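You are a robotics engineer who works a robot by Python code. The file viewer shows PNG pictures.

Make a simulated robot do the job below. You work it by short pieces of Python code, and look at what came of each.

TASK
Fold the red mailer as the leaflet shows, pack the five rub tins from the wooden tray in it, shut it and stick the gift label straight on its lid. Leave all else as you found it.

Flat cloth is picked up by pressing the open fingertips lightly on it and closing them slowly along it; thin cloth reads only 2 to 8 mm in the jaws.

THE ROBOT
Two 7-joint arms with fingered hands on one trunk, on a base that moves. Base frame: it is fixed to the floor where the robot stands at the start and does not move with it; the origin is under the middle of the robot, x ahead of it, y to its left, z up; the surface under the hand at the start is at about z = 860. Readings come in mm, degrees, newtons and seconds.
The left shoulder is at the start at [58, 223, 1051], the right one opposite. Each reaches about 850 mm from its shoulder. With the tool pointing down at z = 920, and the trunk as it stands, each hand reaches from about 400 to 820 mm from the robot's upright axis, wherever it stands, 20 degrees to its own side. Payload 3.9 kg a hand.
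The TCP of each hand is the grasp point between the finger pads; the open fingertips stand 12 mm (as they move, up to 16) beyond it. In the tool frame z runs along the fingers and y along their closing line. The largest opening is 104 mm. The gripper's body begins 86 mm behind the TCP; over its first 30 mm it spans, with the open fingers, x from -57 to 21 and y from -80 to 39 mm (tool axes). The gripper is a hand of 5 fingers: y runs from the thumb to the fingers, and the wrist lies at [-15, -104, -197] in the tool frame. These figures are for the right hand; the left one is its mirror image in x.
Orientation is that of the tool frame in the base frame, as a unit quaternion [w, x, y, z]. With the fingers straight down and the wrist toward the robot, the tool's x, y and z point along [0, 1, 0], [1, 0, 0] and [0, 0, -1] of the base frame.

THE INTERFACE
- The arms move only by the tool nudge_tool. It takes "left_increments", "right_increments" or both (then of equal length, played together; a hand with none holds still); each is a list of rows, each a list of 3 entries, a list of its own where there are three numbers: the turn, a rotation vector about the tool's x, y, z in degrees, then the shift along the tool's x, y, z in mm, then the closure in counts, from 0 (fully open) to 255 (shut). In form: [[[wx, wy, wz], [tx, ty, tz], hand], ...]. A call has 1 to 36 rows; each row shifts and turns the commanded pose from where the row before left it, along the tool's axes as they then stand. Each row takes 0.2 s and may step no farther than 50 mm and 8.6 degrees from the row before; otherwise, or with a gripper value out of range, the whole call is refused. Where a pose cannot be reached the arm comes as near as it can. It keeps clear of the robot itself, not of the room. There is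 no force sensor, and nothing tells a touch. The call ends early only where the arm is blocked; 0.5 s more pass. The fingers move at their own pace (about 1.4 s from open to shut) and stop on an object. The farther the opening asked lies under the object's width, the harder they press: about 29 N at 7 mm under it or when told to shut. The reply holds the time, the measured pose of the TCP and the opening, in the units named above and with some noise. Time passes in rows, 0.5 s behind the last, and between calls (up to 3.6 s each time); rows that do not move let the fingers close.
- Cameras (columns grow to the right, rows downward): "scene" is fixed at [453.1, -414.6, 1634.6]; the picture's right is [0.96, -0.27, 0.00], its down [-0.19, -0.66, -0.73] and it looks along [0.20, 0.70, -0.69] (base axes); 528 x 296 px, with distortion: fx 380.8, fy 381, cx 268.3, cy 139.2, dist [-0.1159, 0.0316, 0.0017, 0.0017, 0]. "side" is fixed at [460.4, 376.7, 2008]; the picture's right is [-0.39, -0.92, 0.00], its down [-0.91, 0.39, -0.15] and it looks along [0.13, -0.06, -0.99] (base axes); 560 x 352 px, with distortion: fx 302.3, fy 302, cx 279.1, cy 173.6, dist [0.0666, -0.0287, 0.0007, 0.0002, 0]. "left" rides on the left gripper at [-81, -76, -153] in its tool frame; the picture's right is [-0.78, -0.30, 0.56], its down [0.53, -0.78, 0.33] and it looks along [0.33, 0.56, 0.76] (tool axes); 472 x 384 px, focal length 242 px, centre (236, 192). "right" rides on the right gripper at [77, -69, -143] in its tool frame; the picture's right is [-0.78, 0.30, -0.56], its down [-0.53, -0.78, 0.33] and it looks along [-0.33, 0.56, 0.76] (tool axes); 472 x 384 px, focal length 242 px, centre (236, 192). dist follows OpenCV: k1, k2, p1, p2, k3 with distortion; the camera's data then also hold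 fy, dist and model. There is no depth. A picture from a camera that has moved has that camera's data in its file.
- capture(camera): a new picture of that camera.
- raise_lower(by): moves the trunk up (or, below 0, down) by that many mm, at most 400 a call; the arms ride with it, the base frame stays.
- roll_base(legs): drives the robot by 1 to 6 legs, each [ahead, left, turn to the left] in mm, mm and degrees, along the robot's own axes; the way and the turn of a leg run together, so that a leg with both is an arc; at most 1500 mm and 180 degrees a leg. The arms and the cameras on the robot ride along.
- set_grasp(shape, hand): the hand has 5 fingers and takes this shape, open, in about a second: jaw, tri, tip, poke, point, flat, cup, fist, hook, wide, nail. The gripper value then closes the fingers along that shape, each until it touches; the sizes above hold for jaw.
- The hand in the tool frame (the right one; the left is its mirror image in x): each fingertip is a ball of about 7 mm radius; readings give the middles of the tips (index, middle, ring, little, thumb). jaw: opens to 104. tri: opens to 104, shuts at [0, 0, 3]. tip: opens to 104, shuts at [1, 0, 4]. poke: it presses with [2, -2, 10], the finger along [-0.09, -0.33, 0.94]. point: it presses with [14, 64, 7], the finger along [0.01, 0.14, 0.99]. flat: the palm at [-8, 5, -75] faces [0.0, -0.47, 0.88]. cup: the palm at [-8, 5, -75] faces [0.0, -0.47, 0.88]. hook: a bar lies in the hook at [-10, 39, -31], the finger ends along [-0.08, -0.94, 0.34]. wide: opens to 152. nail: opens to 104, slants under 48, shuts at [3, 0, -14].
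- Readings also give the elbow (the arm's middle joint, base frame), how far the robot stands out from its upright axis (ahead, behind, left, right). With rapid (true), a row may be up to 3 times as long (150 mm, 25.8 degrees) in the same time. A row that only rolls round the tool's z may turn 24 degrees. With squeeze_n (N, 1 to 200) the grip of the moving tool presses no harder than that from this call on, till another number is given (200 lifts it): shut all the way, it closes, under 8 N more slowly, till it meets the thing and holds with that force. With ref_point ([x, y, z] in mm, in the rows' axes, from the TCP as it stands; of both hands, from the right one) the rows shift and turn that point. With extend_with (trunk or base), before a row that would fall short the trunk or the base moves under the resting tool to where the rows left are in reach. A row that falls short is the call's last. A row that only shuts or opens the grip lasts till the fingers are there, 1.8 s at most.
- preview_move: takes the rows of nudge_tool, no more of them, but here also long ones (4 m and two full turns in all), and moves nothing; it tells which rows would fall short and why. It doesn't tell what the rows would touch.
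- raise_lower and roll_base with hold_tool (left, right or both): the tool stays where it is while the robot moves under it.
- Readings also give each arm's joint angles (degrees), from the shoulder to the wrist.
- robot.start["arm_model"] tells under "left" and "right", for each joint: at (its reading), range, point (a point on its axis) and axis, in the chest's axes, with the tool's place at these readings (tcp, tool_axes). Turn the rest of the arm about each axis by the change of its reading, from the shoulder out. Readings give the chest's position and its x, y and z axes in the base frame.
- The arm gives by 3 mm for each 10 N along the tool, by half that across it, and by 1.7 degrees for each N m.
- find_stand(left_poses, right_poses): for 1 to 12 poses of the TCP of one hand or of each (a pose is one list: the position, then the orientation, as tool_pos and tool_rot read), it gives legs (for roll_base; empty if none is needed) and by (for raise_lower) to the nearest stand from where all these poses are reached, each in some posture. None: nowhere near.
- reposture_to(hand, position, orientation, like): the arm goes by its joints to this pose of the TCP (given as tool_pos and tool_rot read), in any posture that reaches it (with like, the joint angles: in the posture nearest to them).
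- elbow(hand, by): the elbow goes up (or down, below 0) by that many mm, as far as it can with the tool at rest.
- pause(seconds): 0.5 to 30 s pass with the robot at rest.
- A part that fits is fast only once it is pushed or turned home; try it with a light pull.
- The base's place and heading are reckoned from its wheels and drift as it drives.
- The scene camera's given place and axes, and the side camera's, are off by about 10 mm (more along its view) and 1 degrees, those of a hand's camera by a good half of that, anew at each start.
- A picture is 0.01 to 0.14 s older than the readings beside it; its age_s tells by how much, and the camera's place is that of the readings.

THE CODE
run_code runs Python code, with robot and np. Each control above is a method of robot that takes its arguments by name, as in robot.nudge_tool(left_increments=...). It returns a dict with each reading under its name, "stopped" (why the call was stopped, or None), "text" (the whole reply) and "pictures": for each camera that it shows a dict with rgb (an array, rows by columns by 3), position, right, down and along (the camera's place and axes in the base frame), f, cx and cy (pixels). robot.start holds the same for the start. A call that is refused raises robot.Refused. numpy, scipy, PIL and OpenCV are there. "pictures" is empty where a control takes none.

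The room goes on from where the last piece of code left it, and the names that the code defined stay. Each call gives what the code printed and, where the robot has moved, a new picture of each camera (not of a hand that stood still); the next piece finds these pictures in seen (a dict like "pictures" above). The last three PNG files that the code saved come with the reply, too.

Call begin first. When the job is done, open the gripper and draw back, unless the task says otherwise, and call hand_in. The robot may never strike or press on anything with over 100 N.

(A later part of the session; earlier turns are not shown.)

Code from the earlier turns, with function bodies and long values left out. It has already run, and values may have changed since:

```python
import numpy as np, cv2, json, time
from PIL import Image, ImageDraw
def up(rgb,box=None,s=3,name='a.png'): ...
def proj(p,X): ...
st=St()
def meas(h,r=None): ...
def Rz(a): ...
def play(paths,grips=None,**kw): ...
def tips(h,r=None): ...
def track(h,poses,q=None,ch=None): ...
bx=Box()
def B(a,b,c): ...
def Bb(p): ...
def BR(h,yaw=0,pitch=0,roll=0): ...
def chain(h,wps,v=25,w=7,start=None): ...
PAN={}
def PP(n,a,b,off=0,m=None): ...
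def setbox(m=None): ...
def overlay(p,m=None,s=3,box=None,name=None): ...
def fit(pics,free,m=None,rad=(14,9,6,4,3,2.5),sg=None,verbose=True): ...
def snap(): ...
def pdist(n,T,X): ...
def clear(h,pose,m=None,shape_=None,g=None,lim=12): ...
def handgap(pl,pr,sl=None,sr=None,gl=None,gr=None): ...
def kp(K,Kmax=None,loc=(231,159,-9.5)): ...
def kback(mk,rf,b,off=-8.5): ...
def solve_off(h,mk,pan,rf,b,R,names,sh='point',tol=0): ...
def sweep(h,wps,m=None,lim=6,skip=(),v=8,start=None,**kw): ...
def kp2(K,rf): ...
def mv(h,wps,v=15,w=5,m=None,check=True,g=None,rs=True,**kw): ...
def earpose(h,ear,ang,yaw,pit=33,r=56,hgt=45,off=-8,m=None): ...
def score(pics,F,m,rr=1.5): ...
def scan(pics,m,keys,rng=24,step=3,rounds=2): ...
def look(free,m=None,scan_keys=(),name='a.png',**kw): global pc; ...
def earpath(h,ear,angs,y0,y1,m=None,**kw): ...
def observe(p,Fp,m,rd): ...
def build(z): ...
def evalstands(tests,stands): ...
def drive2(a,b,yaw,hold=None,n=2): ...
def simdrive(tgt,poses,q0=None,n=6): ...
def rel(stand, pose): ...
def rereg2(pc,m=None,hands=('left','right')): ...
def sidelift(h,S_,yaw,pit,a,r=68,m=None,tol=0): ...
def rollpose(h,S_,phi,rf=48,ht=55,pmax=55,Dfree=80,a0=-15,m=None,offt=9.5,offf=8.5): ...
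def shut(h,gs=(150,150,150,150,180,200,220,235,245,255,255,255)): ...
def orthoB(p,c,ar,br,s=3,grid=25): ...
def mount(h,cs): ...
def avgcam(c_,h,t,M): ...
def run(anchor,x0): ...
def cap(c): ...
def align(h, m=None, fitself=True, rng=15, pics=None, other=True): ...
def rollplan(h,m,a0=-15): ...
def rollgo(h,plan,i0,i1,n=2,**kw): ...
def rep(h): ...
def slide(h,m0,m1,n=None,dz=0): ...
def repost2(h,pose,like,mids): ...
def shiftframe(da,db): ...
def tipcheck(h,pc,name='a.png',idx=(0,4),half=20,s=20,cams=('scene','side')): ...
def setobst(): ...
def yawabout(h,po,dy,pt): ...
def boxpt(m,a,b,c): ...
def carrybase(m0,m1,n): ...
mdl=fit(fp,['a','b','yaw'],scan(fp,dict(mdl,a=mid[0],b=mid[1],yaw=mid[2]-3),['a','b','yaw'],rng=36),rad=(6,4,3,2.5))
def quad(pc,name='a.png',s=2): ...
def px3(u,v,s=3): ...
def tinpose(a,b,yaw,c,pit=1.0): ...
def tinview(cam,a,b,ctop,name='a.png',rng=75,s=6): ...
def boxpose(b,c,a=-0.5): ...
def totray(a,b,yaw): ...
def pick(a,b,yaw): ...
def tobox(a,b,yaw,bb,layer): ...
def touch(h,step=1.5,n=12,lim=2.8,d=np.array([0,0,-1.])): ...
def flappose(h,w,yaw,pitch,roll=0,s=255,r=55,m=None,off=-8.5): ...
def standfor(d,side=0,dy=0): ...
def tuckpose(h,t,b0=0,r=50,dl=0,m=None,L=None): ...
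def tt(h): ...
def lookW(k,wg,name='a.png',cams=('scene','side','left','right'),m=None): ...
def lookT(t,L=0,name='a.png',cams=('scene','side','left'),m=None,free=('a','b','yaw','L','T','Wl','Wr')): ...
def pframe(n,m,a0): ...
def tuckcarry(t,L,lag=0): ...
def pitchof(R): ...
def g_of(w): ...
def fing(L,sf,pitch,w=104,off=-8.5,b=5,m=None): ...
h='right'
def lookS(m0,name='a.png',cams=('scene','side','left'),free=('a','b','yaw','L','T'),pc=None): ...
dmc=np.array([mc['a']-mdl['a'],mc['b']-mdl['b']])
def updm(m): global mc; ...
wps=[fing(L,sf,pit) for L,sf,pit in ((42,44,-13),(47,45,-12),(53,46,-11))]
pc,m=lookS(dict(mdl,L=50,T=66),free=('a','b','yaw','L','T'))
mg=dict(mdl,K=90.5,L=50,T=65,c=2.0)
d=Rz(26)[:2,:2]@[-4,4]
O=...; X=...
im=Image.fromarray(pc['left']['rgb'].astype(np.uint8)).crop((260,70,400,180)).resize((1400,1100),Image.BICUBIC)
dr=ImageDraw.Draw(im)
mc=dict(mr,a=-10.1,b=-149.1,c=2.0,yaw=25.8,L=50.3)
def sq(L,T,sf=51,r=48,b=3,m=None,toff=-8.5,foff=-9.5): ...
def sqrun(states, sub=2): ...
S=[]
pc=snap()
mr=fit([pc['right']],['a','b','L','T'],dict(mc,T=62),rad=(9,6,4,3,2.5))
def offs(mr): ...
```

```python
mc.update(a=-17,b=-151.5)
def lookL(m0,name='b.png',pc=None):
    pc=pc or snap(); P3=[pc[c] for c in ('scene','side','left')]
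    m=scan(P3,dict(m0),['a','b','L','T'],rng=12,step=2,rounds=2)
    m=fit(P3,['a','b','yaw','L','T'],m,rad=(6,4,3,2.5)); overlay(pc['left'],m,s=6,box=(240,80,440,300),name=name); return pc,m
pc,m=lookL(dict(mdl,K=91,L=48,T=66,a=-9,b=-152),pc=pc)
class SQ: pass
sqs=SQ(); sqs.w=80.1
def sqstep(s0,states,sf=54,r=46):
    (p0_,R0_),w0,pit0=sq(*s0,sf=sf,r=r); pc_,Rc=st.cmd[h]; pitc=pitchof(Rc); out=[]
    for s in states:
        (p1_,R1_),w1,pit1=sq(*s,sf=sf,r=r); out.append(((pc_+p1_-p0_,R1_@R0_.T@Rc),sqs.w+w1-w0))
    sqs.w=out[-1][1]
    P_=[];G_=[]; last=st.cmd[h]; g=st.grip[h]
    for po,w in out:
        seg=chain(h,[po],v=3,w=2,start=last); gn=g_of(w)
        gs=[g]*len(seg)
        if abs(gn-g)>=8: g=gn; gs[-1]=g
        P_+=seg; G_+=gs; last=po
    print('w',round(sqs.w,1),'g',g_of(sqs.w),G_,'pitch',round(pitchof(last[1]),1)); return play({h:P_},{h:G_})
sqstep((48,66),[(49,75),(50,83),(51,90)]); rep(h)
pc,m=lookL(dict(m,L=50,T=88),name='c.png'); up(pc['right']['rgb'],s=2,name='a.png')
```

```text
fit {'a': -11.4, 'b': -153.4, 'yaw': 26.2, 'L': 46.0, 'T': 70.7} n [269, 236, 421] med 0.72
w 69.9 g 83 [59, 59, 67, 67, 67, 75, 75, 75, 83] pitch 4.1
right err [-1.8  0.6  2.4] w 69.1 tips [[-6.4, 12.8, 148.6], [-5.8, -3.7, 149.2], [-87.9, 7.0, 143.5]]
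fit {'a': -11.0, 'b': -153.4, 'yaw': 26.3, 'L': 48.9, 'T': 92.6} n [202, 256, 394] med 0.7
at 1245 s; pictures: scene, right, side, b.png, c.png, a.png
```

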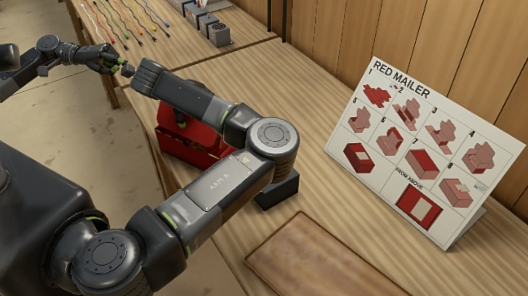

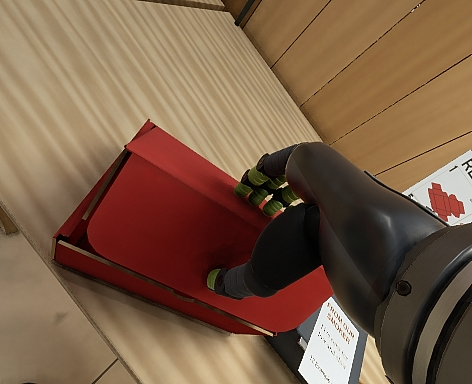

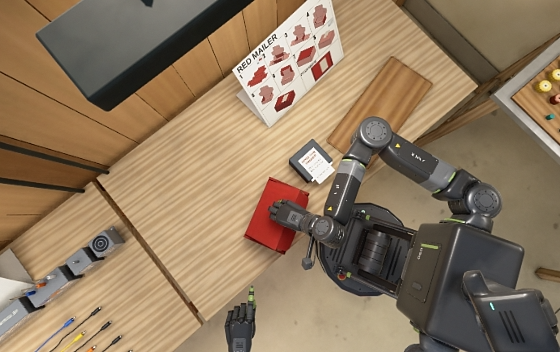

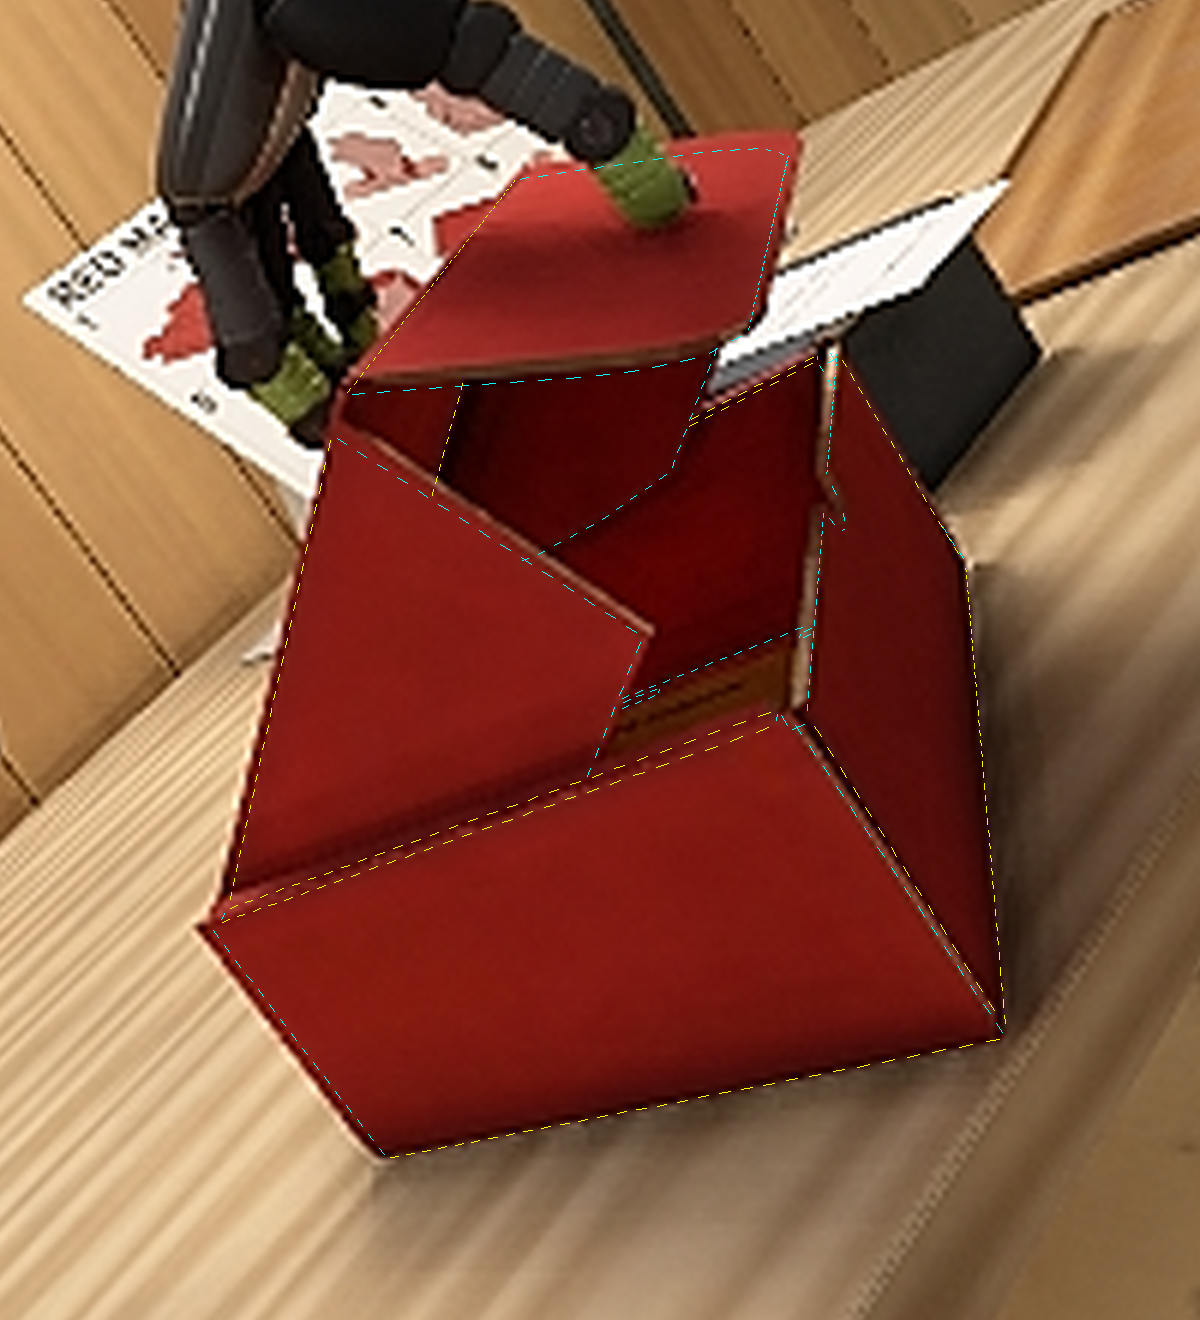

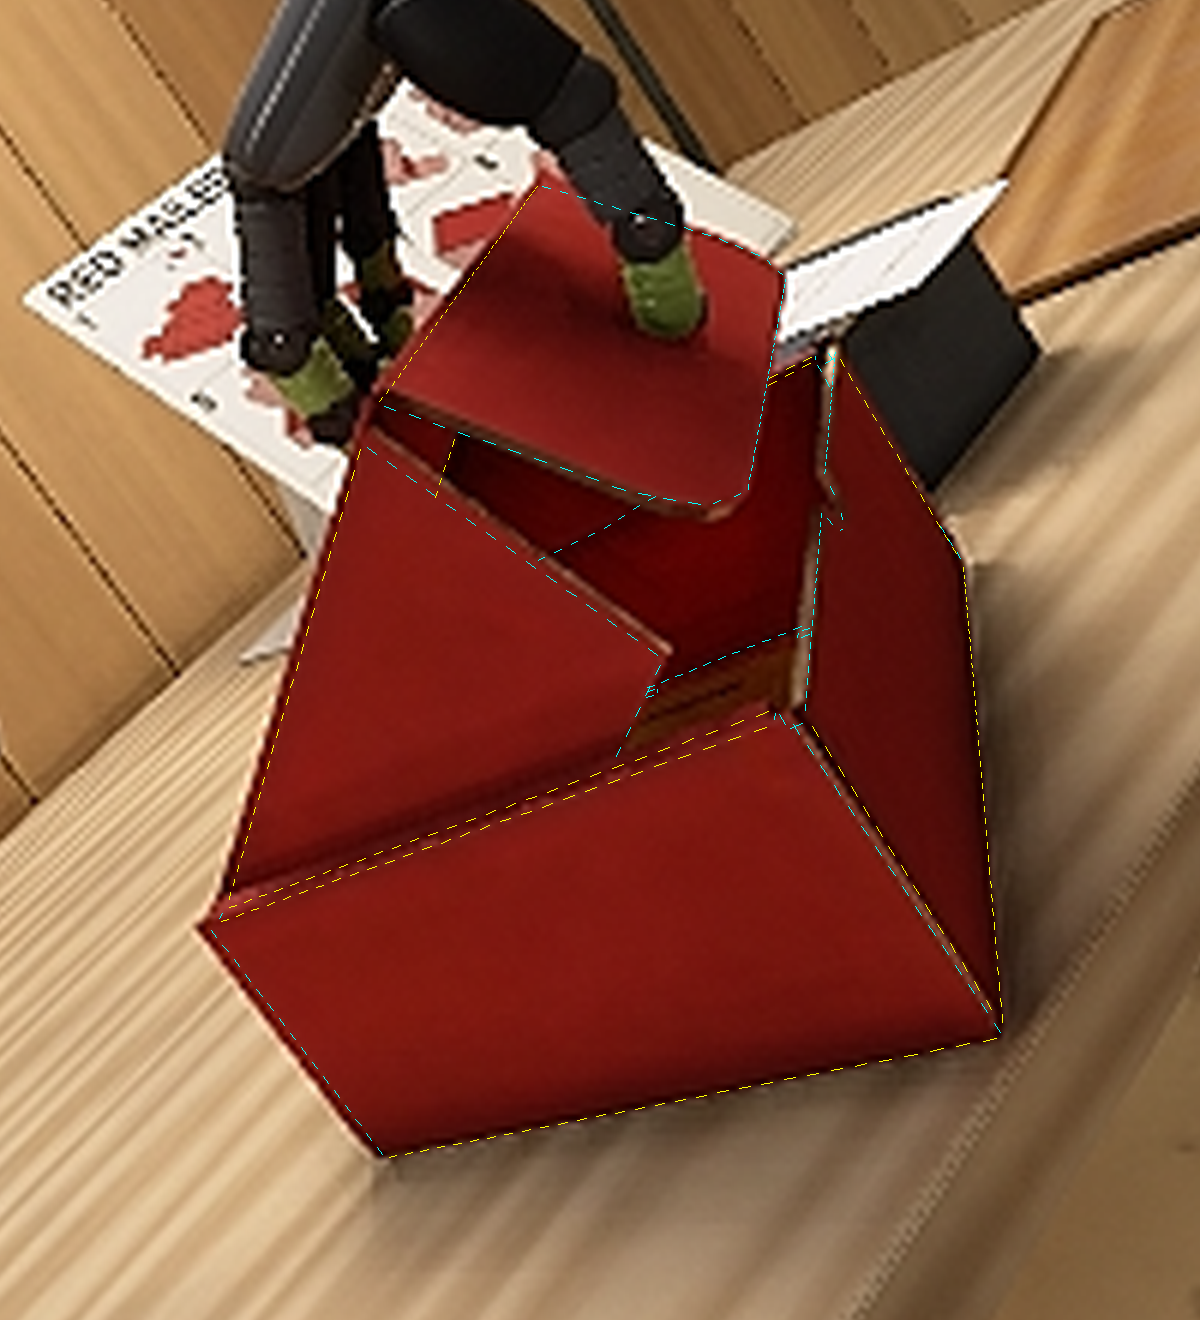

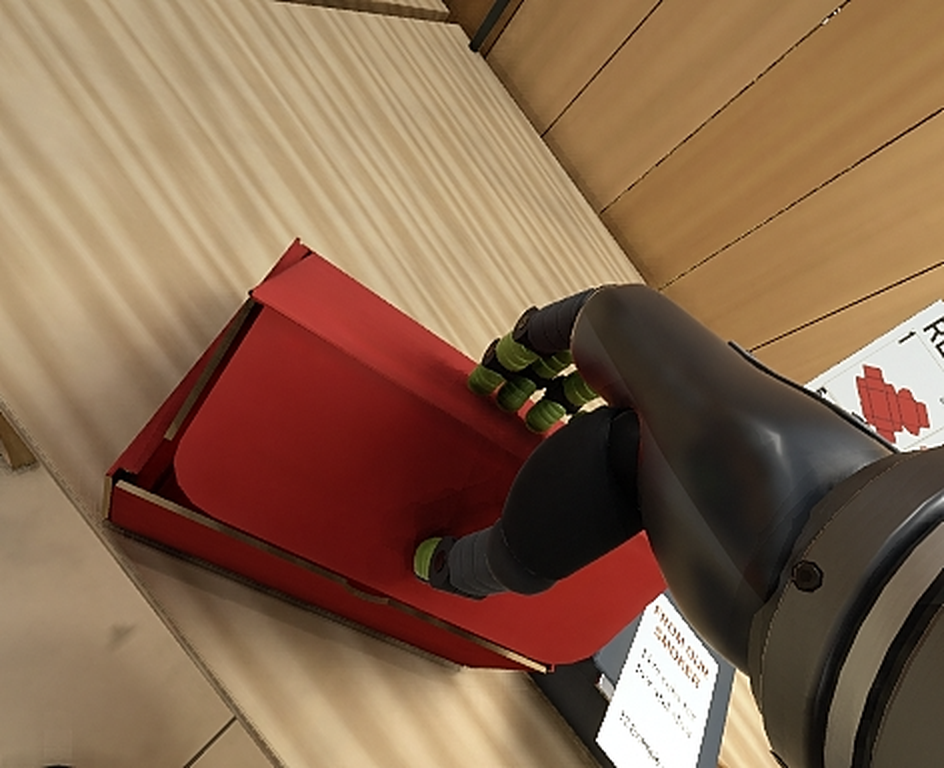

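```python
sqstep((50,91),[(51.5,98),(53,105.5)]); rep(h)
pc,m=lookL(dict(m,L=52,T=105),name='c.png'); up(pc['right']['rgb'],box=(30,100,330,370),s=4,name='a.png'); print(Bb(PP('T',375,0,0,m))-Bb(PP('F',-155.8,0,0,m)))
```

```text
w 61.9 g 103 [83, 83, 93, 93, 93, 103] pitch 13.4
right err [-0.6  0.1  2.7] w 60.7 tips [[-9.6, 11.5, 145.3], [-7.5, -4.6, 145.7], [-82.1, 6.1, 128.3]]
fit {'a': -8.5, 'b': -151.8, 'yaw': 26.2, 'L': 52.5, 'T': 99.9} n [172, 269, 387] med 0.57
[ 1.   0.  20.3]
at 1247 s; pictures: scene, right, side, c.png, a.png
```

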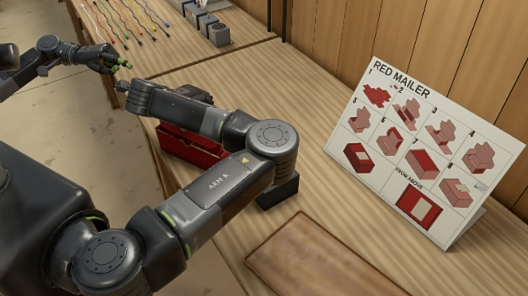

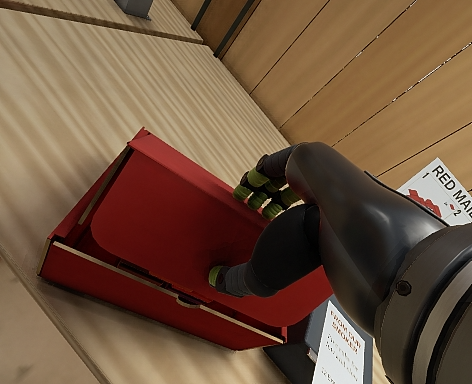

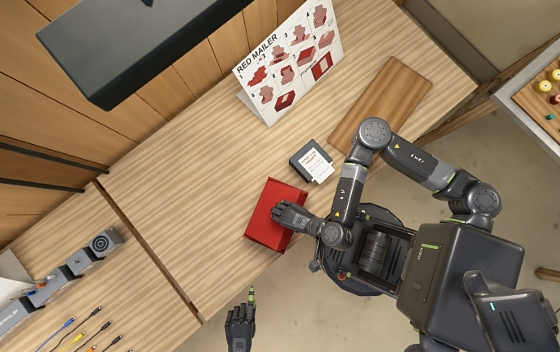

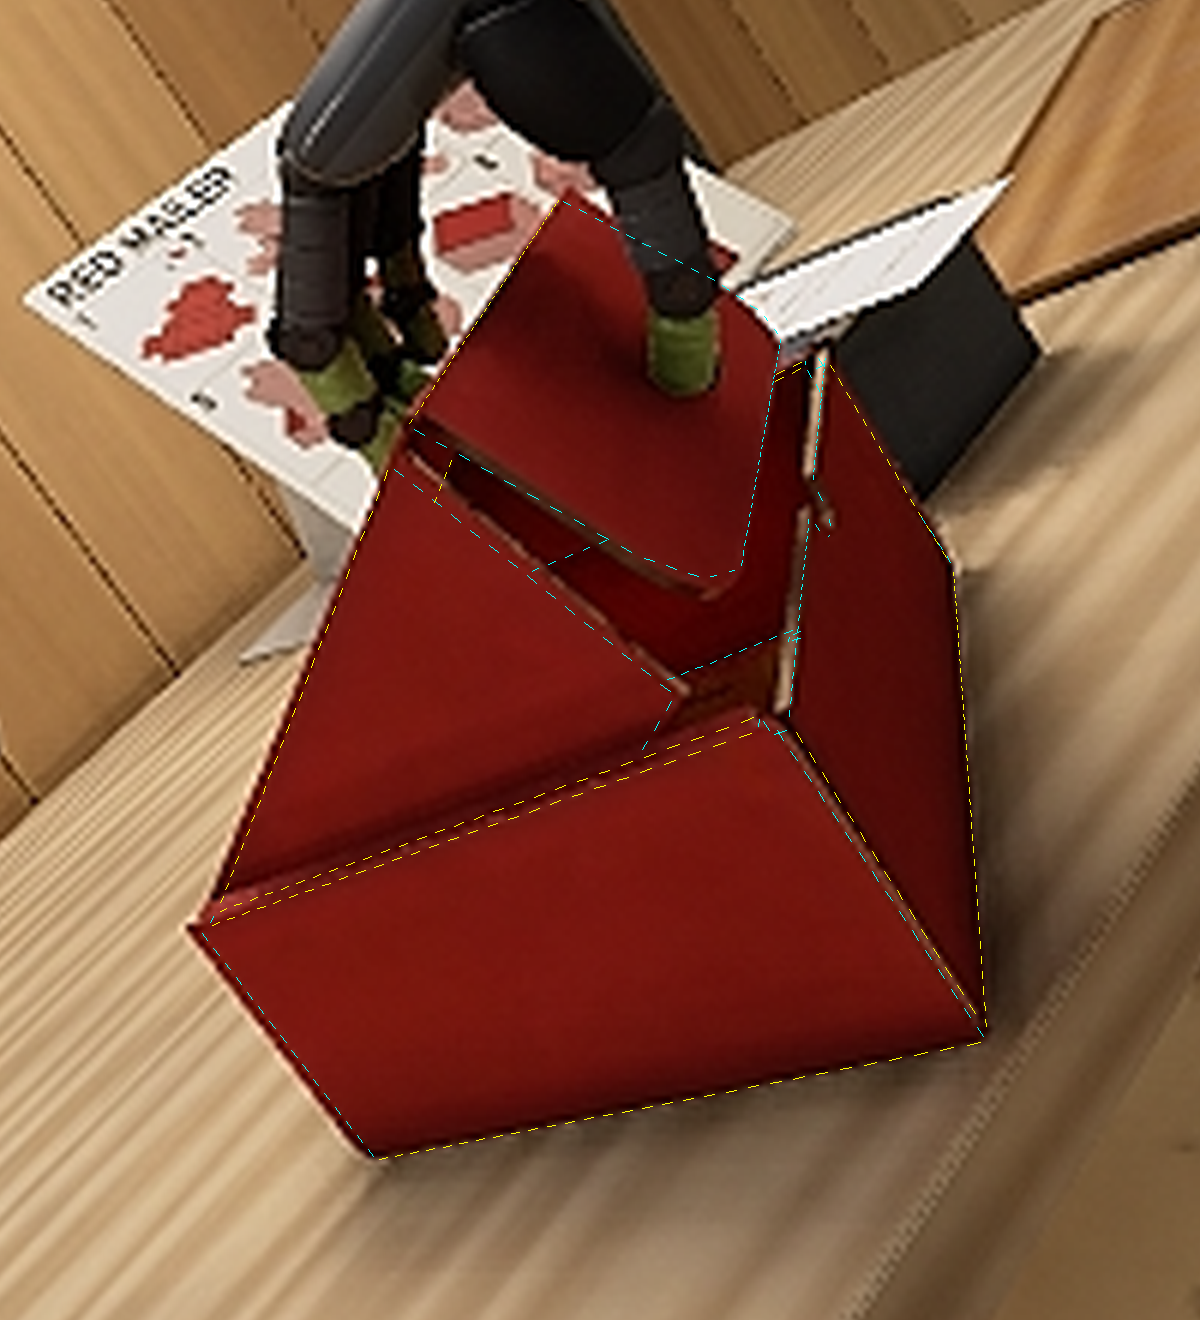

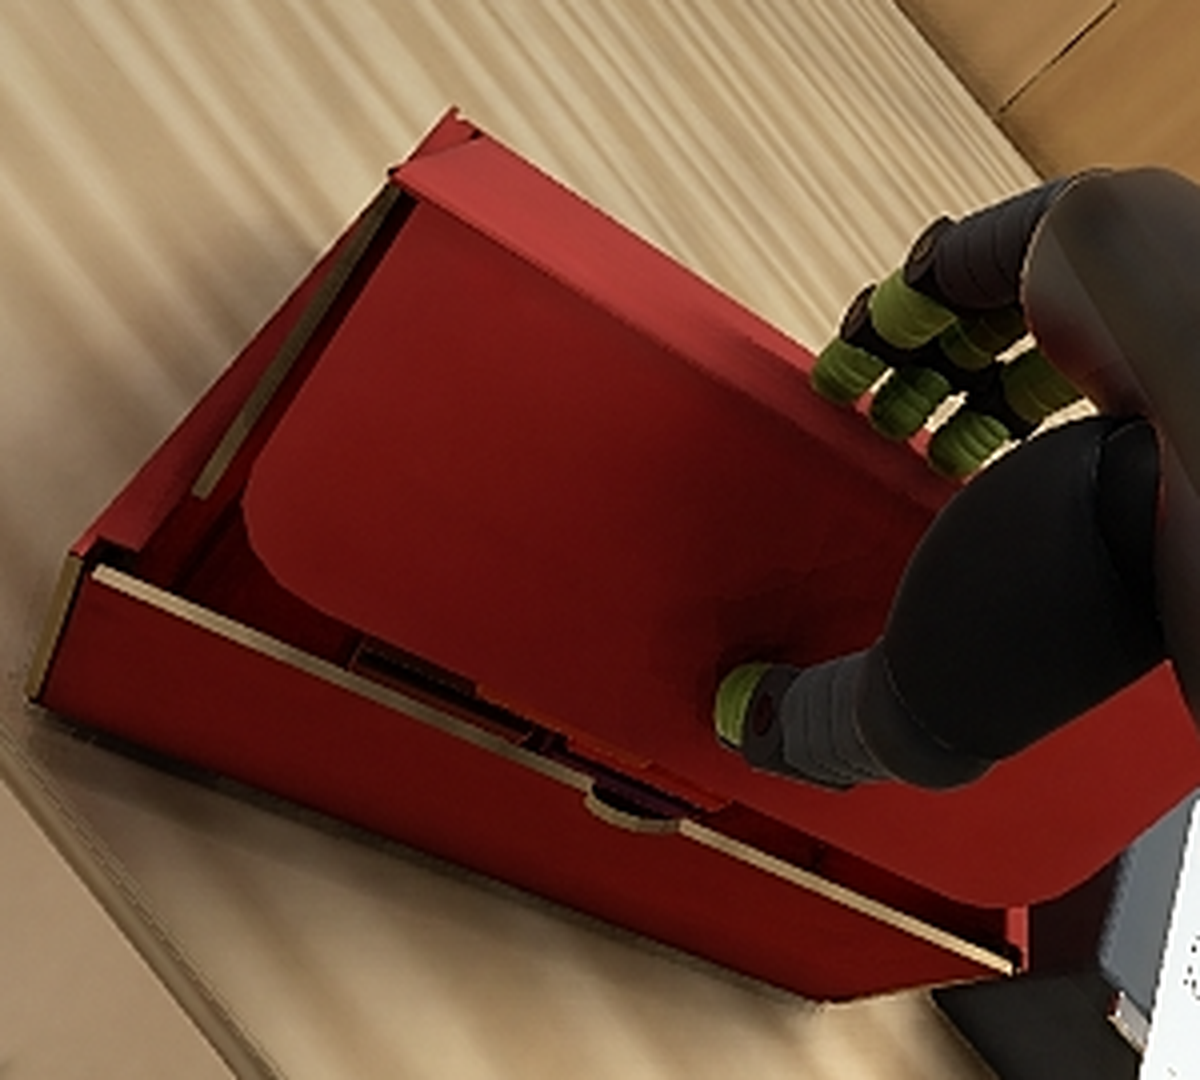

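```python
sqstep((53.5,100.5),[(55,105),(57,108)]); rep(h)
pc,m=lookL(dict(m,L=56,T=106),name='c.png'); up(pc['right']['rgb'],box=(10,100,330,384),s=4,name='a.png'); print(Bb(PP('T',375,0,0,m))-Bb(PP('F',-155.8,0,0,m)))
mr=fit([pc['right']],['a','b','c','L','T'],dict(m,c=2,a=m['a']-4),rad=(9,6,4,3,2.5)); print(Bb(PP('T',375,0,0,mr))-Bb(PP('F',-155.8,0,0,mr))); overlay(pc['right'],mr,s=4,box=(10,100,330,384),name='b.png')
```

```text
w 57.5 g 114 [103, 103, 103, 114] pitch 20.2
right err [-1.6 -0.8  0.8] w 57.8 tips [[-12.3, 11.1, 139.1], [-11.3, -5.6, 139.3], [-79.8, 5.8, 115.0]]
fit {'a': -3.4, 'b': -149.4, 'yaw': 26.1, 'L': 57.4, 'T': 98.2} n [86, 261, 370] med 0.61
[-2.1 -0.   8.2]
fit {'a': -8.8, 'b': -147.1, 'c': 1.2, 'L': 55.1, 'T': 92.9} n [296] med 0.31
[-7.7 -0.  17.7]
at 1249 s; pictures: scene, right, side, c.png, a.png, b.png
```

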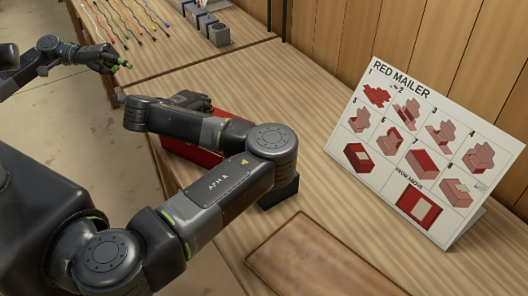

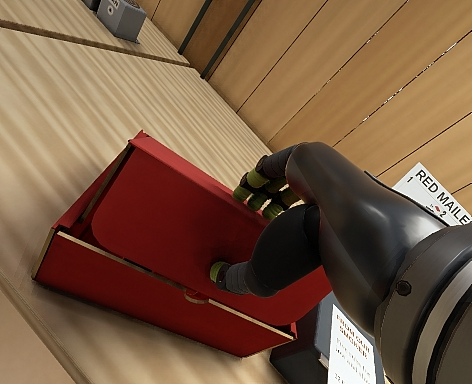

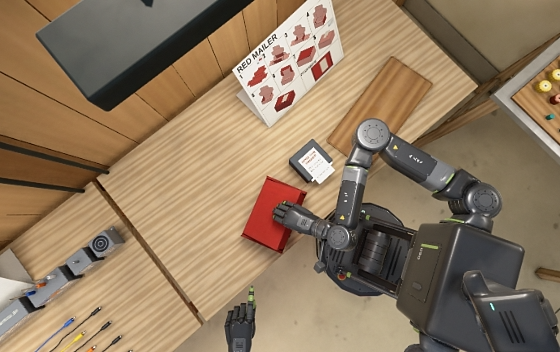

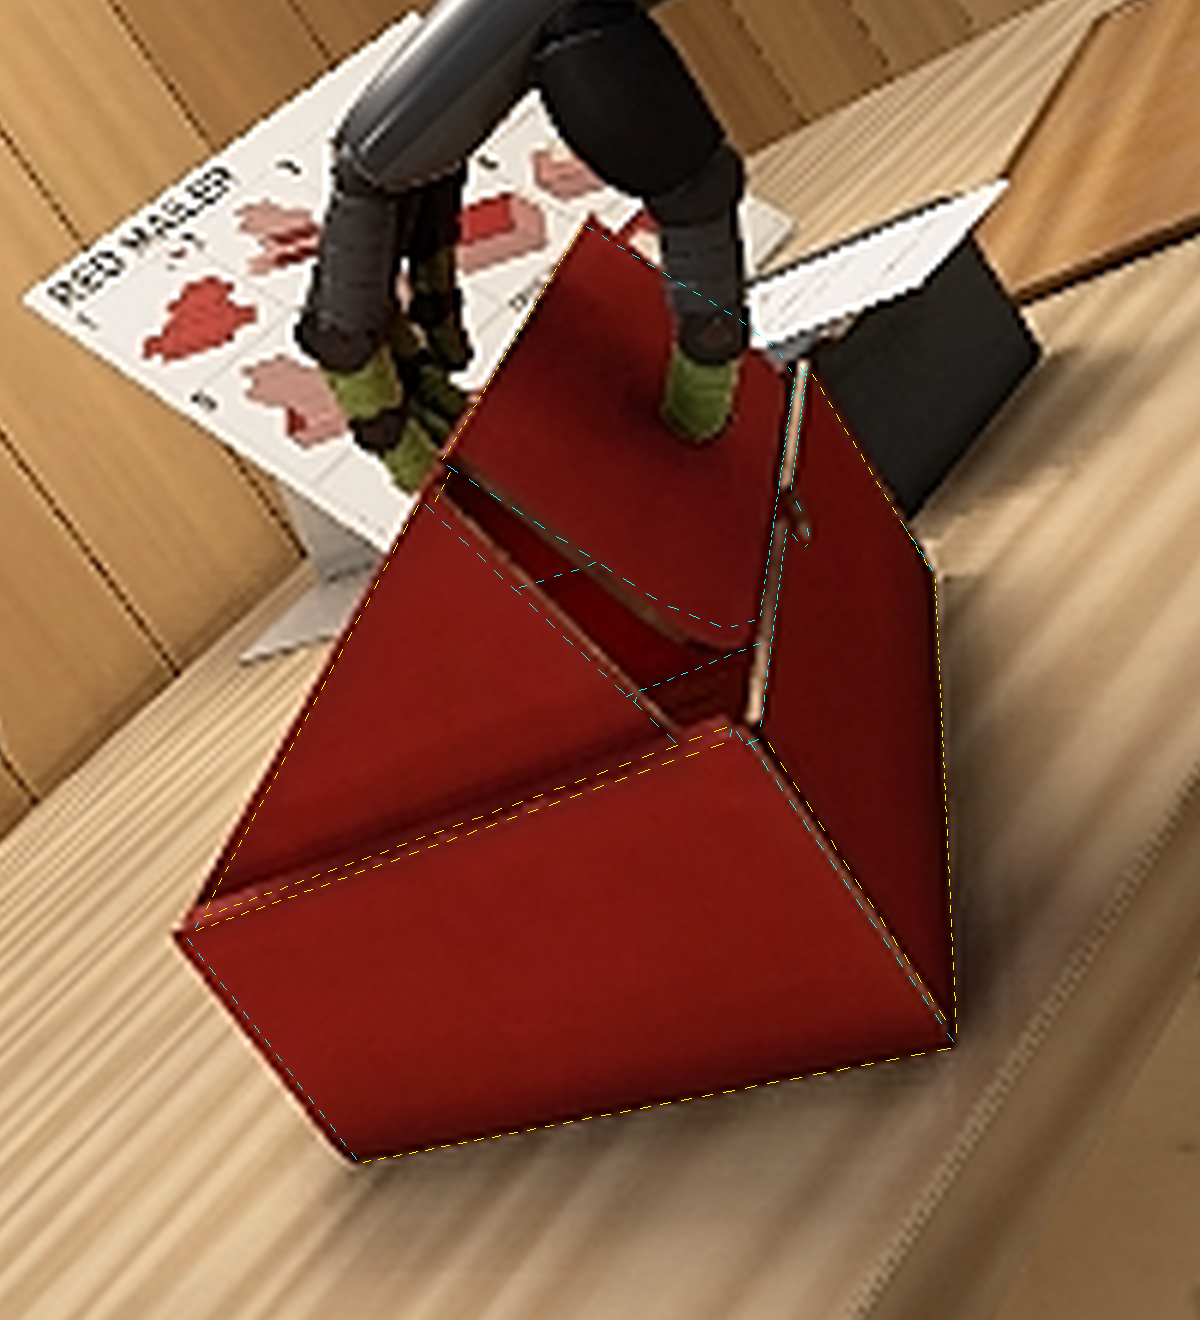

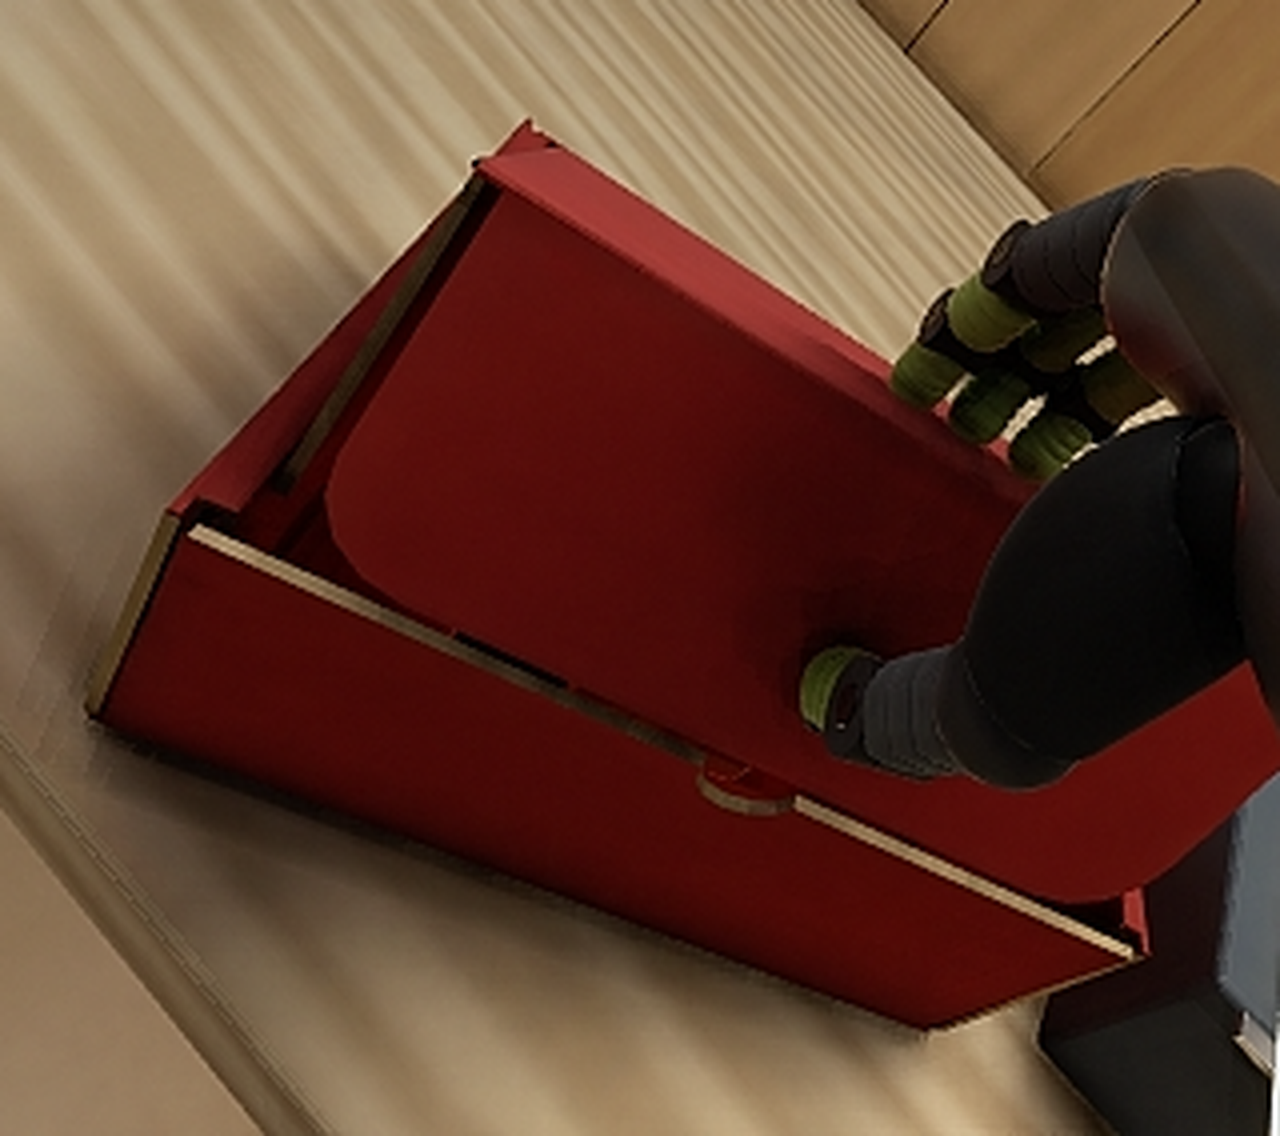

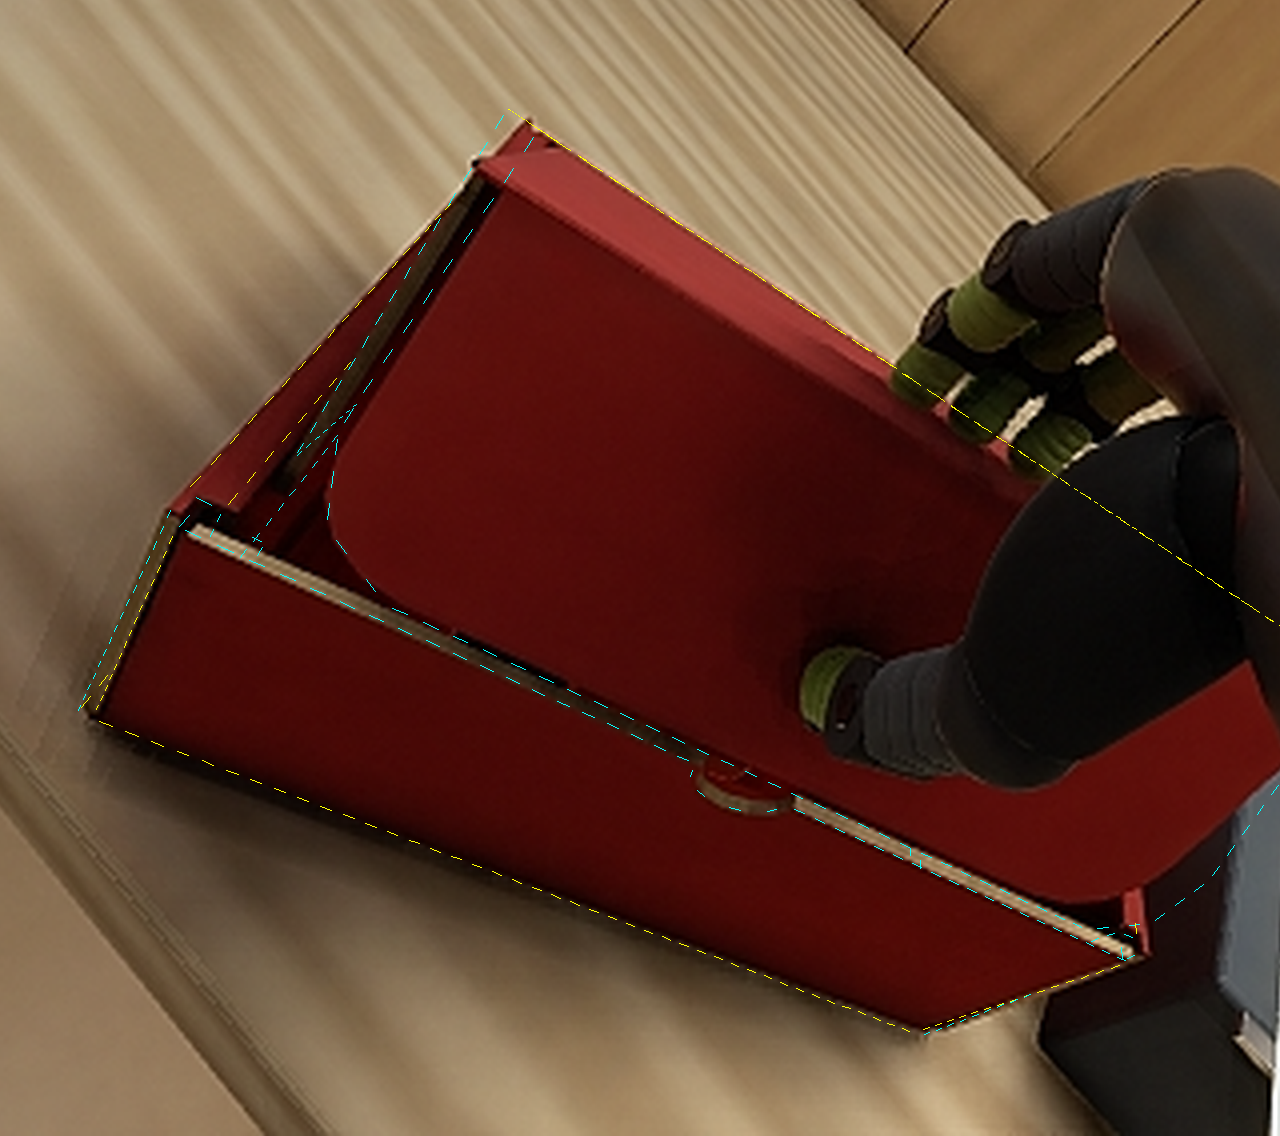

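```python
mdl.update(m); mdl.update(T=101); setbox()
print(Bb(PP('Rl',0,190,0)),Bb(PP('Rl',0,198,0)),PAN['Rl']['poly'],PAN['Sl']['poly'][:, 1].max())
for y,pit in ((80,35),(80,45),(70,45),(88,45)):
    R=BR('left',y,pit); po=(B(15,108,89.5)-R@[2,2,3],R)
    print(y,pit,clear('left',po,shape_='jaw',g=255,lim=10),handgap(po,meas('right'),'jaw','jaw',255,114),track('left',chain('left',[(po[0]+B(0,40,40)-B(0,0,0),R),po])),'cam',Bb(po[0]+R@[-81,-76,-153]))
```

```text
[  0.  111.3  81.5] [  0.  103.3  81.4] [[-72. 192.   0.]
 [ 72. 192.   0.]
 [ 72. 198.   0.]
 [-72. 198.   0.]] 192.0
80 35 {'L': (-1.4, 26), 'Kel': (9.4, 9), 'Sl': (-2.1, 9), 'Rl': (-2.1, 9), 'Il': (1.8, 19), 'Wl': (-6.1, 19)} 86.2 (np.float64(0.012776069028136293), 33.144384450628436, array([ 50.4,  27.5, -25.5,  71.8, 104.9, -77.1, -65.3])) cam [-93.4 244.6 172.5]
80 45 {'L': (2.0, 26), 'Kel': (7.7, 9), 'Sl': (-3.5, 9), 'Rl': (-3.5, 9), 'Il': (2.5, 9), 'Wl': (-5.7, 19)} 89.7 (np.float64(0.014673749253347732), 31.545513446516324, array([ 45.6,  23.1, -16.2,  68.7, 107.5, -79.6, -71.4])) cam [-95.5 256.5 144.7]
70 45 {'L': (3.5, 26), 'Kel': (7.9, 9), 'Sl': (-4.1, 9), 'Rl': (-4.1, 9), 'Il': (1.8, 9), 'Wl': (-6.8, 19)} 88.4 (np.float64(0.019146635374400627), 39.12945163699335, array([ 38.2,  23.6, -12.2,  80.6, 100.6, -69.8, -63.5])) cam [-119.6  235.1  144.7]
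88 45 {'L': (0.6, 39), 'Kel': (7.5, 9), 'Sl': (-3.1, 9), 'Rl': (-3.1, 9), 'Il': (2.5, 19), 'Wl': (-4.6, 19)} 90.8 (np.float64(0.011220033919664571), 23.409562943209252, array([ 52.4,  22.2, -21. ,  57.5, 112.2, -87.6, -77.9])) cam [-73.7 270.5 144.7]
at 1249 s; pictures: none, as the robot has not moved
```

```python
import inspect
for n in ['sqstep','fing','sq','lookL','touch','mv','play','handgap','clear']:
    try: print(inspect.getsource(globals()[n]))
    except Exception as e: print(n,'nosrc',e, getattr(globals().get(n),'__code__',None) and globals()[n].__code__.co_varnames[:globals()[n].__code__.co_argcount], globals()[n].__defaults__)
print(mdl); print(mc)
rep('right'); rep('left')
```

```text
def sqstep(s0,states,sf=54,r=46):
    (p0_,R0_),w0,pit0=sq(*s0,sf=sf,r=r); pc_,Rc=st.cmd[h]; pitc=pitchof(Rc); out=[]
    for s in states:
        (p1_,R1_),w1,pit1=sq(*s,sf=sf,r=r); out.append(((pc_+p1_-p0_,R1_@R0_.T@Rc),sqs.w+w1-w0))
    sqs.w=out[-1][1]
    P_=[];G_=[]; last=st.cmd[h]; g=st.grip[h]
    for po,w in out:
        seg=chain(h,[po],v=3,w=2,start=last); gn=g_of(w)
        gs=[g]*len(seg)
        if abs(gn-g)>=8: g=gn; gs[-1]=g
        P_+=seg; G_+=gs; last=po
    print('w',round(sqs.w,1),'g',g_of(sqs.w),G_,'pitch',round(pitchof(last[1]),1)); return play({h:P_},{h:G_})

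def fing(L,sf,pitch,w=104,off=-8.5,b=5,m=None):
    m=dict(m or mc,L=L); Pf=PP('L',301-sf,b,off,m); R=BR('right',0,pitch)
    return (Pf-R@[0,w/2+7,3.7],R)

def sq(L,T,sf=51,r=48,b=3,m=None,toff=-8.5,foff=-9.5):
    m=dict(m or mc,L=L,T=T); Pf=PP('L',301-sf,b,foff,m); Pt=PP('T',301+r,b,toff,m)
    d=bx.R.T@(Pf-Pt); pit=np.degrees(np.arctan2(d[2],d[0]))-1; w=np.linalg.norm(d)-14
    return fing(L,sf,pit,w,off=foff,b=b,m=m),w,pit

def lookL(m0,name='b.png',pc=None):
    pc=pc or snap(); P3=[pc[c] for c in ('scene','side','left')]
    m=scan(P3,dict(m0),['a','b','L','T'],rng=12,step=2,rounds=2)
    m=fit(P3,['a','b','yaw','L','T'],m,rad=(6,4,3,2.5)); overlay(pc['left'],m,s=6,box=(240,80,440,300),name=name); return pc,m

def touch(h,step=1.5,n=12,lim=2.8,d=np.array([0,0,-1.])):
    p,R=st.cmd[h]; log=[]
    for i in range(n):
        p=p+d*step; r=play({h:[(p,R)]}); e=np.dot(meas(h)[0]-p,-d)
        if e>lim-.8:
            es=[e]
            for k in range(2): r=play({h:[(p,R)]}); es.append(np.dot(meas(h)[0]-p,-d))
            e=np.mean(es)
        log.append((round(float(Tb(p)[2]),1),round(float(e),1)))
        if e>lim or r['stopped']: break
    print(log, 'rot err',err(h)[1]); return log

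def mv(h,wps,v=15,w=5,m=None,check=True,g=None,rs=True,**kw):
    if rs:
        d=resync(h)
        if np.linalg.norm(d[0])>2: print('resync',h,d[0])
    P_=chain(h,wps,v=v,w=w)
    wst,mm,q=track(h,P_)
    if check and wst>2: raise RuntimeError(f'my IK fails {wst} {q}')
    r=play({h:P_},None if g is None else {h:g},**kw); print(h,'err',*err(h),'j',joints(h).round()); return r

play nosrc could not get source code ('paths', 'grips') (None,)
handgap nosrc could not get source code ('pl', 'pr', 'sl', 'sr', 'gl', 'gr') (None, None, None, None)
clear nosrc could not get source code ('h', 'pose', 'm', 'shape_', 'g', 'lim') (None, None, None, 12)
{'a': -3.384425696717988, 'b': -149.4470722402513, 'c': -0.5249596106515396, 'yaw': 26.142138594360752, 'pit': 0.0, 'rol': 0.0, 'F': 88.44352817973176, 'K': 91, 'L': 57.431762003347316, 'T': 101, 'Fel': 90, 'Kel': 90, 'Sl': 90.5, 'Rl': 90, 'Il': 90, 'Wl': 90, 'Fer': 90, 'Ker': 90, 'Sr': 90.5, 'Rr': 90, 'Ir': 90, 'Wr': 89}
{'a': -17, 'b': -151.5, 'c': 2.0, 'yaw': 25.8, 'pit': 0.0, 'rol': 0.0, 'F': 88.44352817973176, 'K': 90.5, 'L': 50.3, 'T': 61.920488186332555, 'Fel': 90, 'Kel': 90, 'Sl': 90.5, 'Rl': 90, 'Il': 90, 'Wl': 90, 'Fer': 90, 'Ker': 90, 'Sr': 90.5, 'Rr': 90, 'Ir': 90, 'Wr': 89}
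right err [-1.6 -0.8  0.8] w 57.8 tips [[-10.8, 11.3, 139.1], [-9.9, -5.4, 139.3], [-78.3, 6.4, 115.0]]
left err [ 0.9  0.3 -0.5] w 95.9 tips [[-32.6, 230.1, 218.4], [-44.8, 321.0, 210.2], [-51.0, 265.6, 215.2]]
at 1249 s; pictures: none, as the robot has not moved
```

```python
pc=snap()
from PIL import Image
for c in ['left','right']:
    Image.fromarray(pc[c]['rgb']).resize((944,768),Image.LANCZOS).save(c+'_big.png')
pc,m=lookL(mdl,'b.png',pc); print({k:round(m[k],1) for k in ['a','b','yaw','K','L','T']})
```

```text
fit {'a': -3.4, 'b': -149.4, 'yaw': 26.1, 'L': 57.4, 'T': 98.2} n [89, 260, 368] med 0.61
{'a': -3.4, 'b': -149.4, 'yaw': 26.1, 'K': 91, 'L': 57.4, 'T': 98.2}
at 1249 s; pictures: left_big.png, right_big.png, b.png
```

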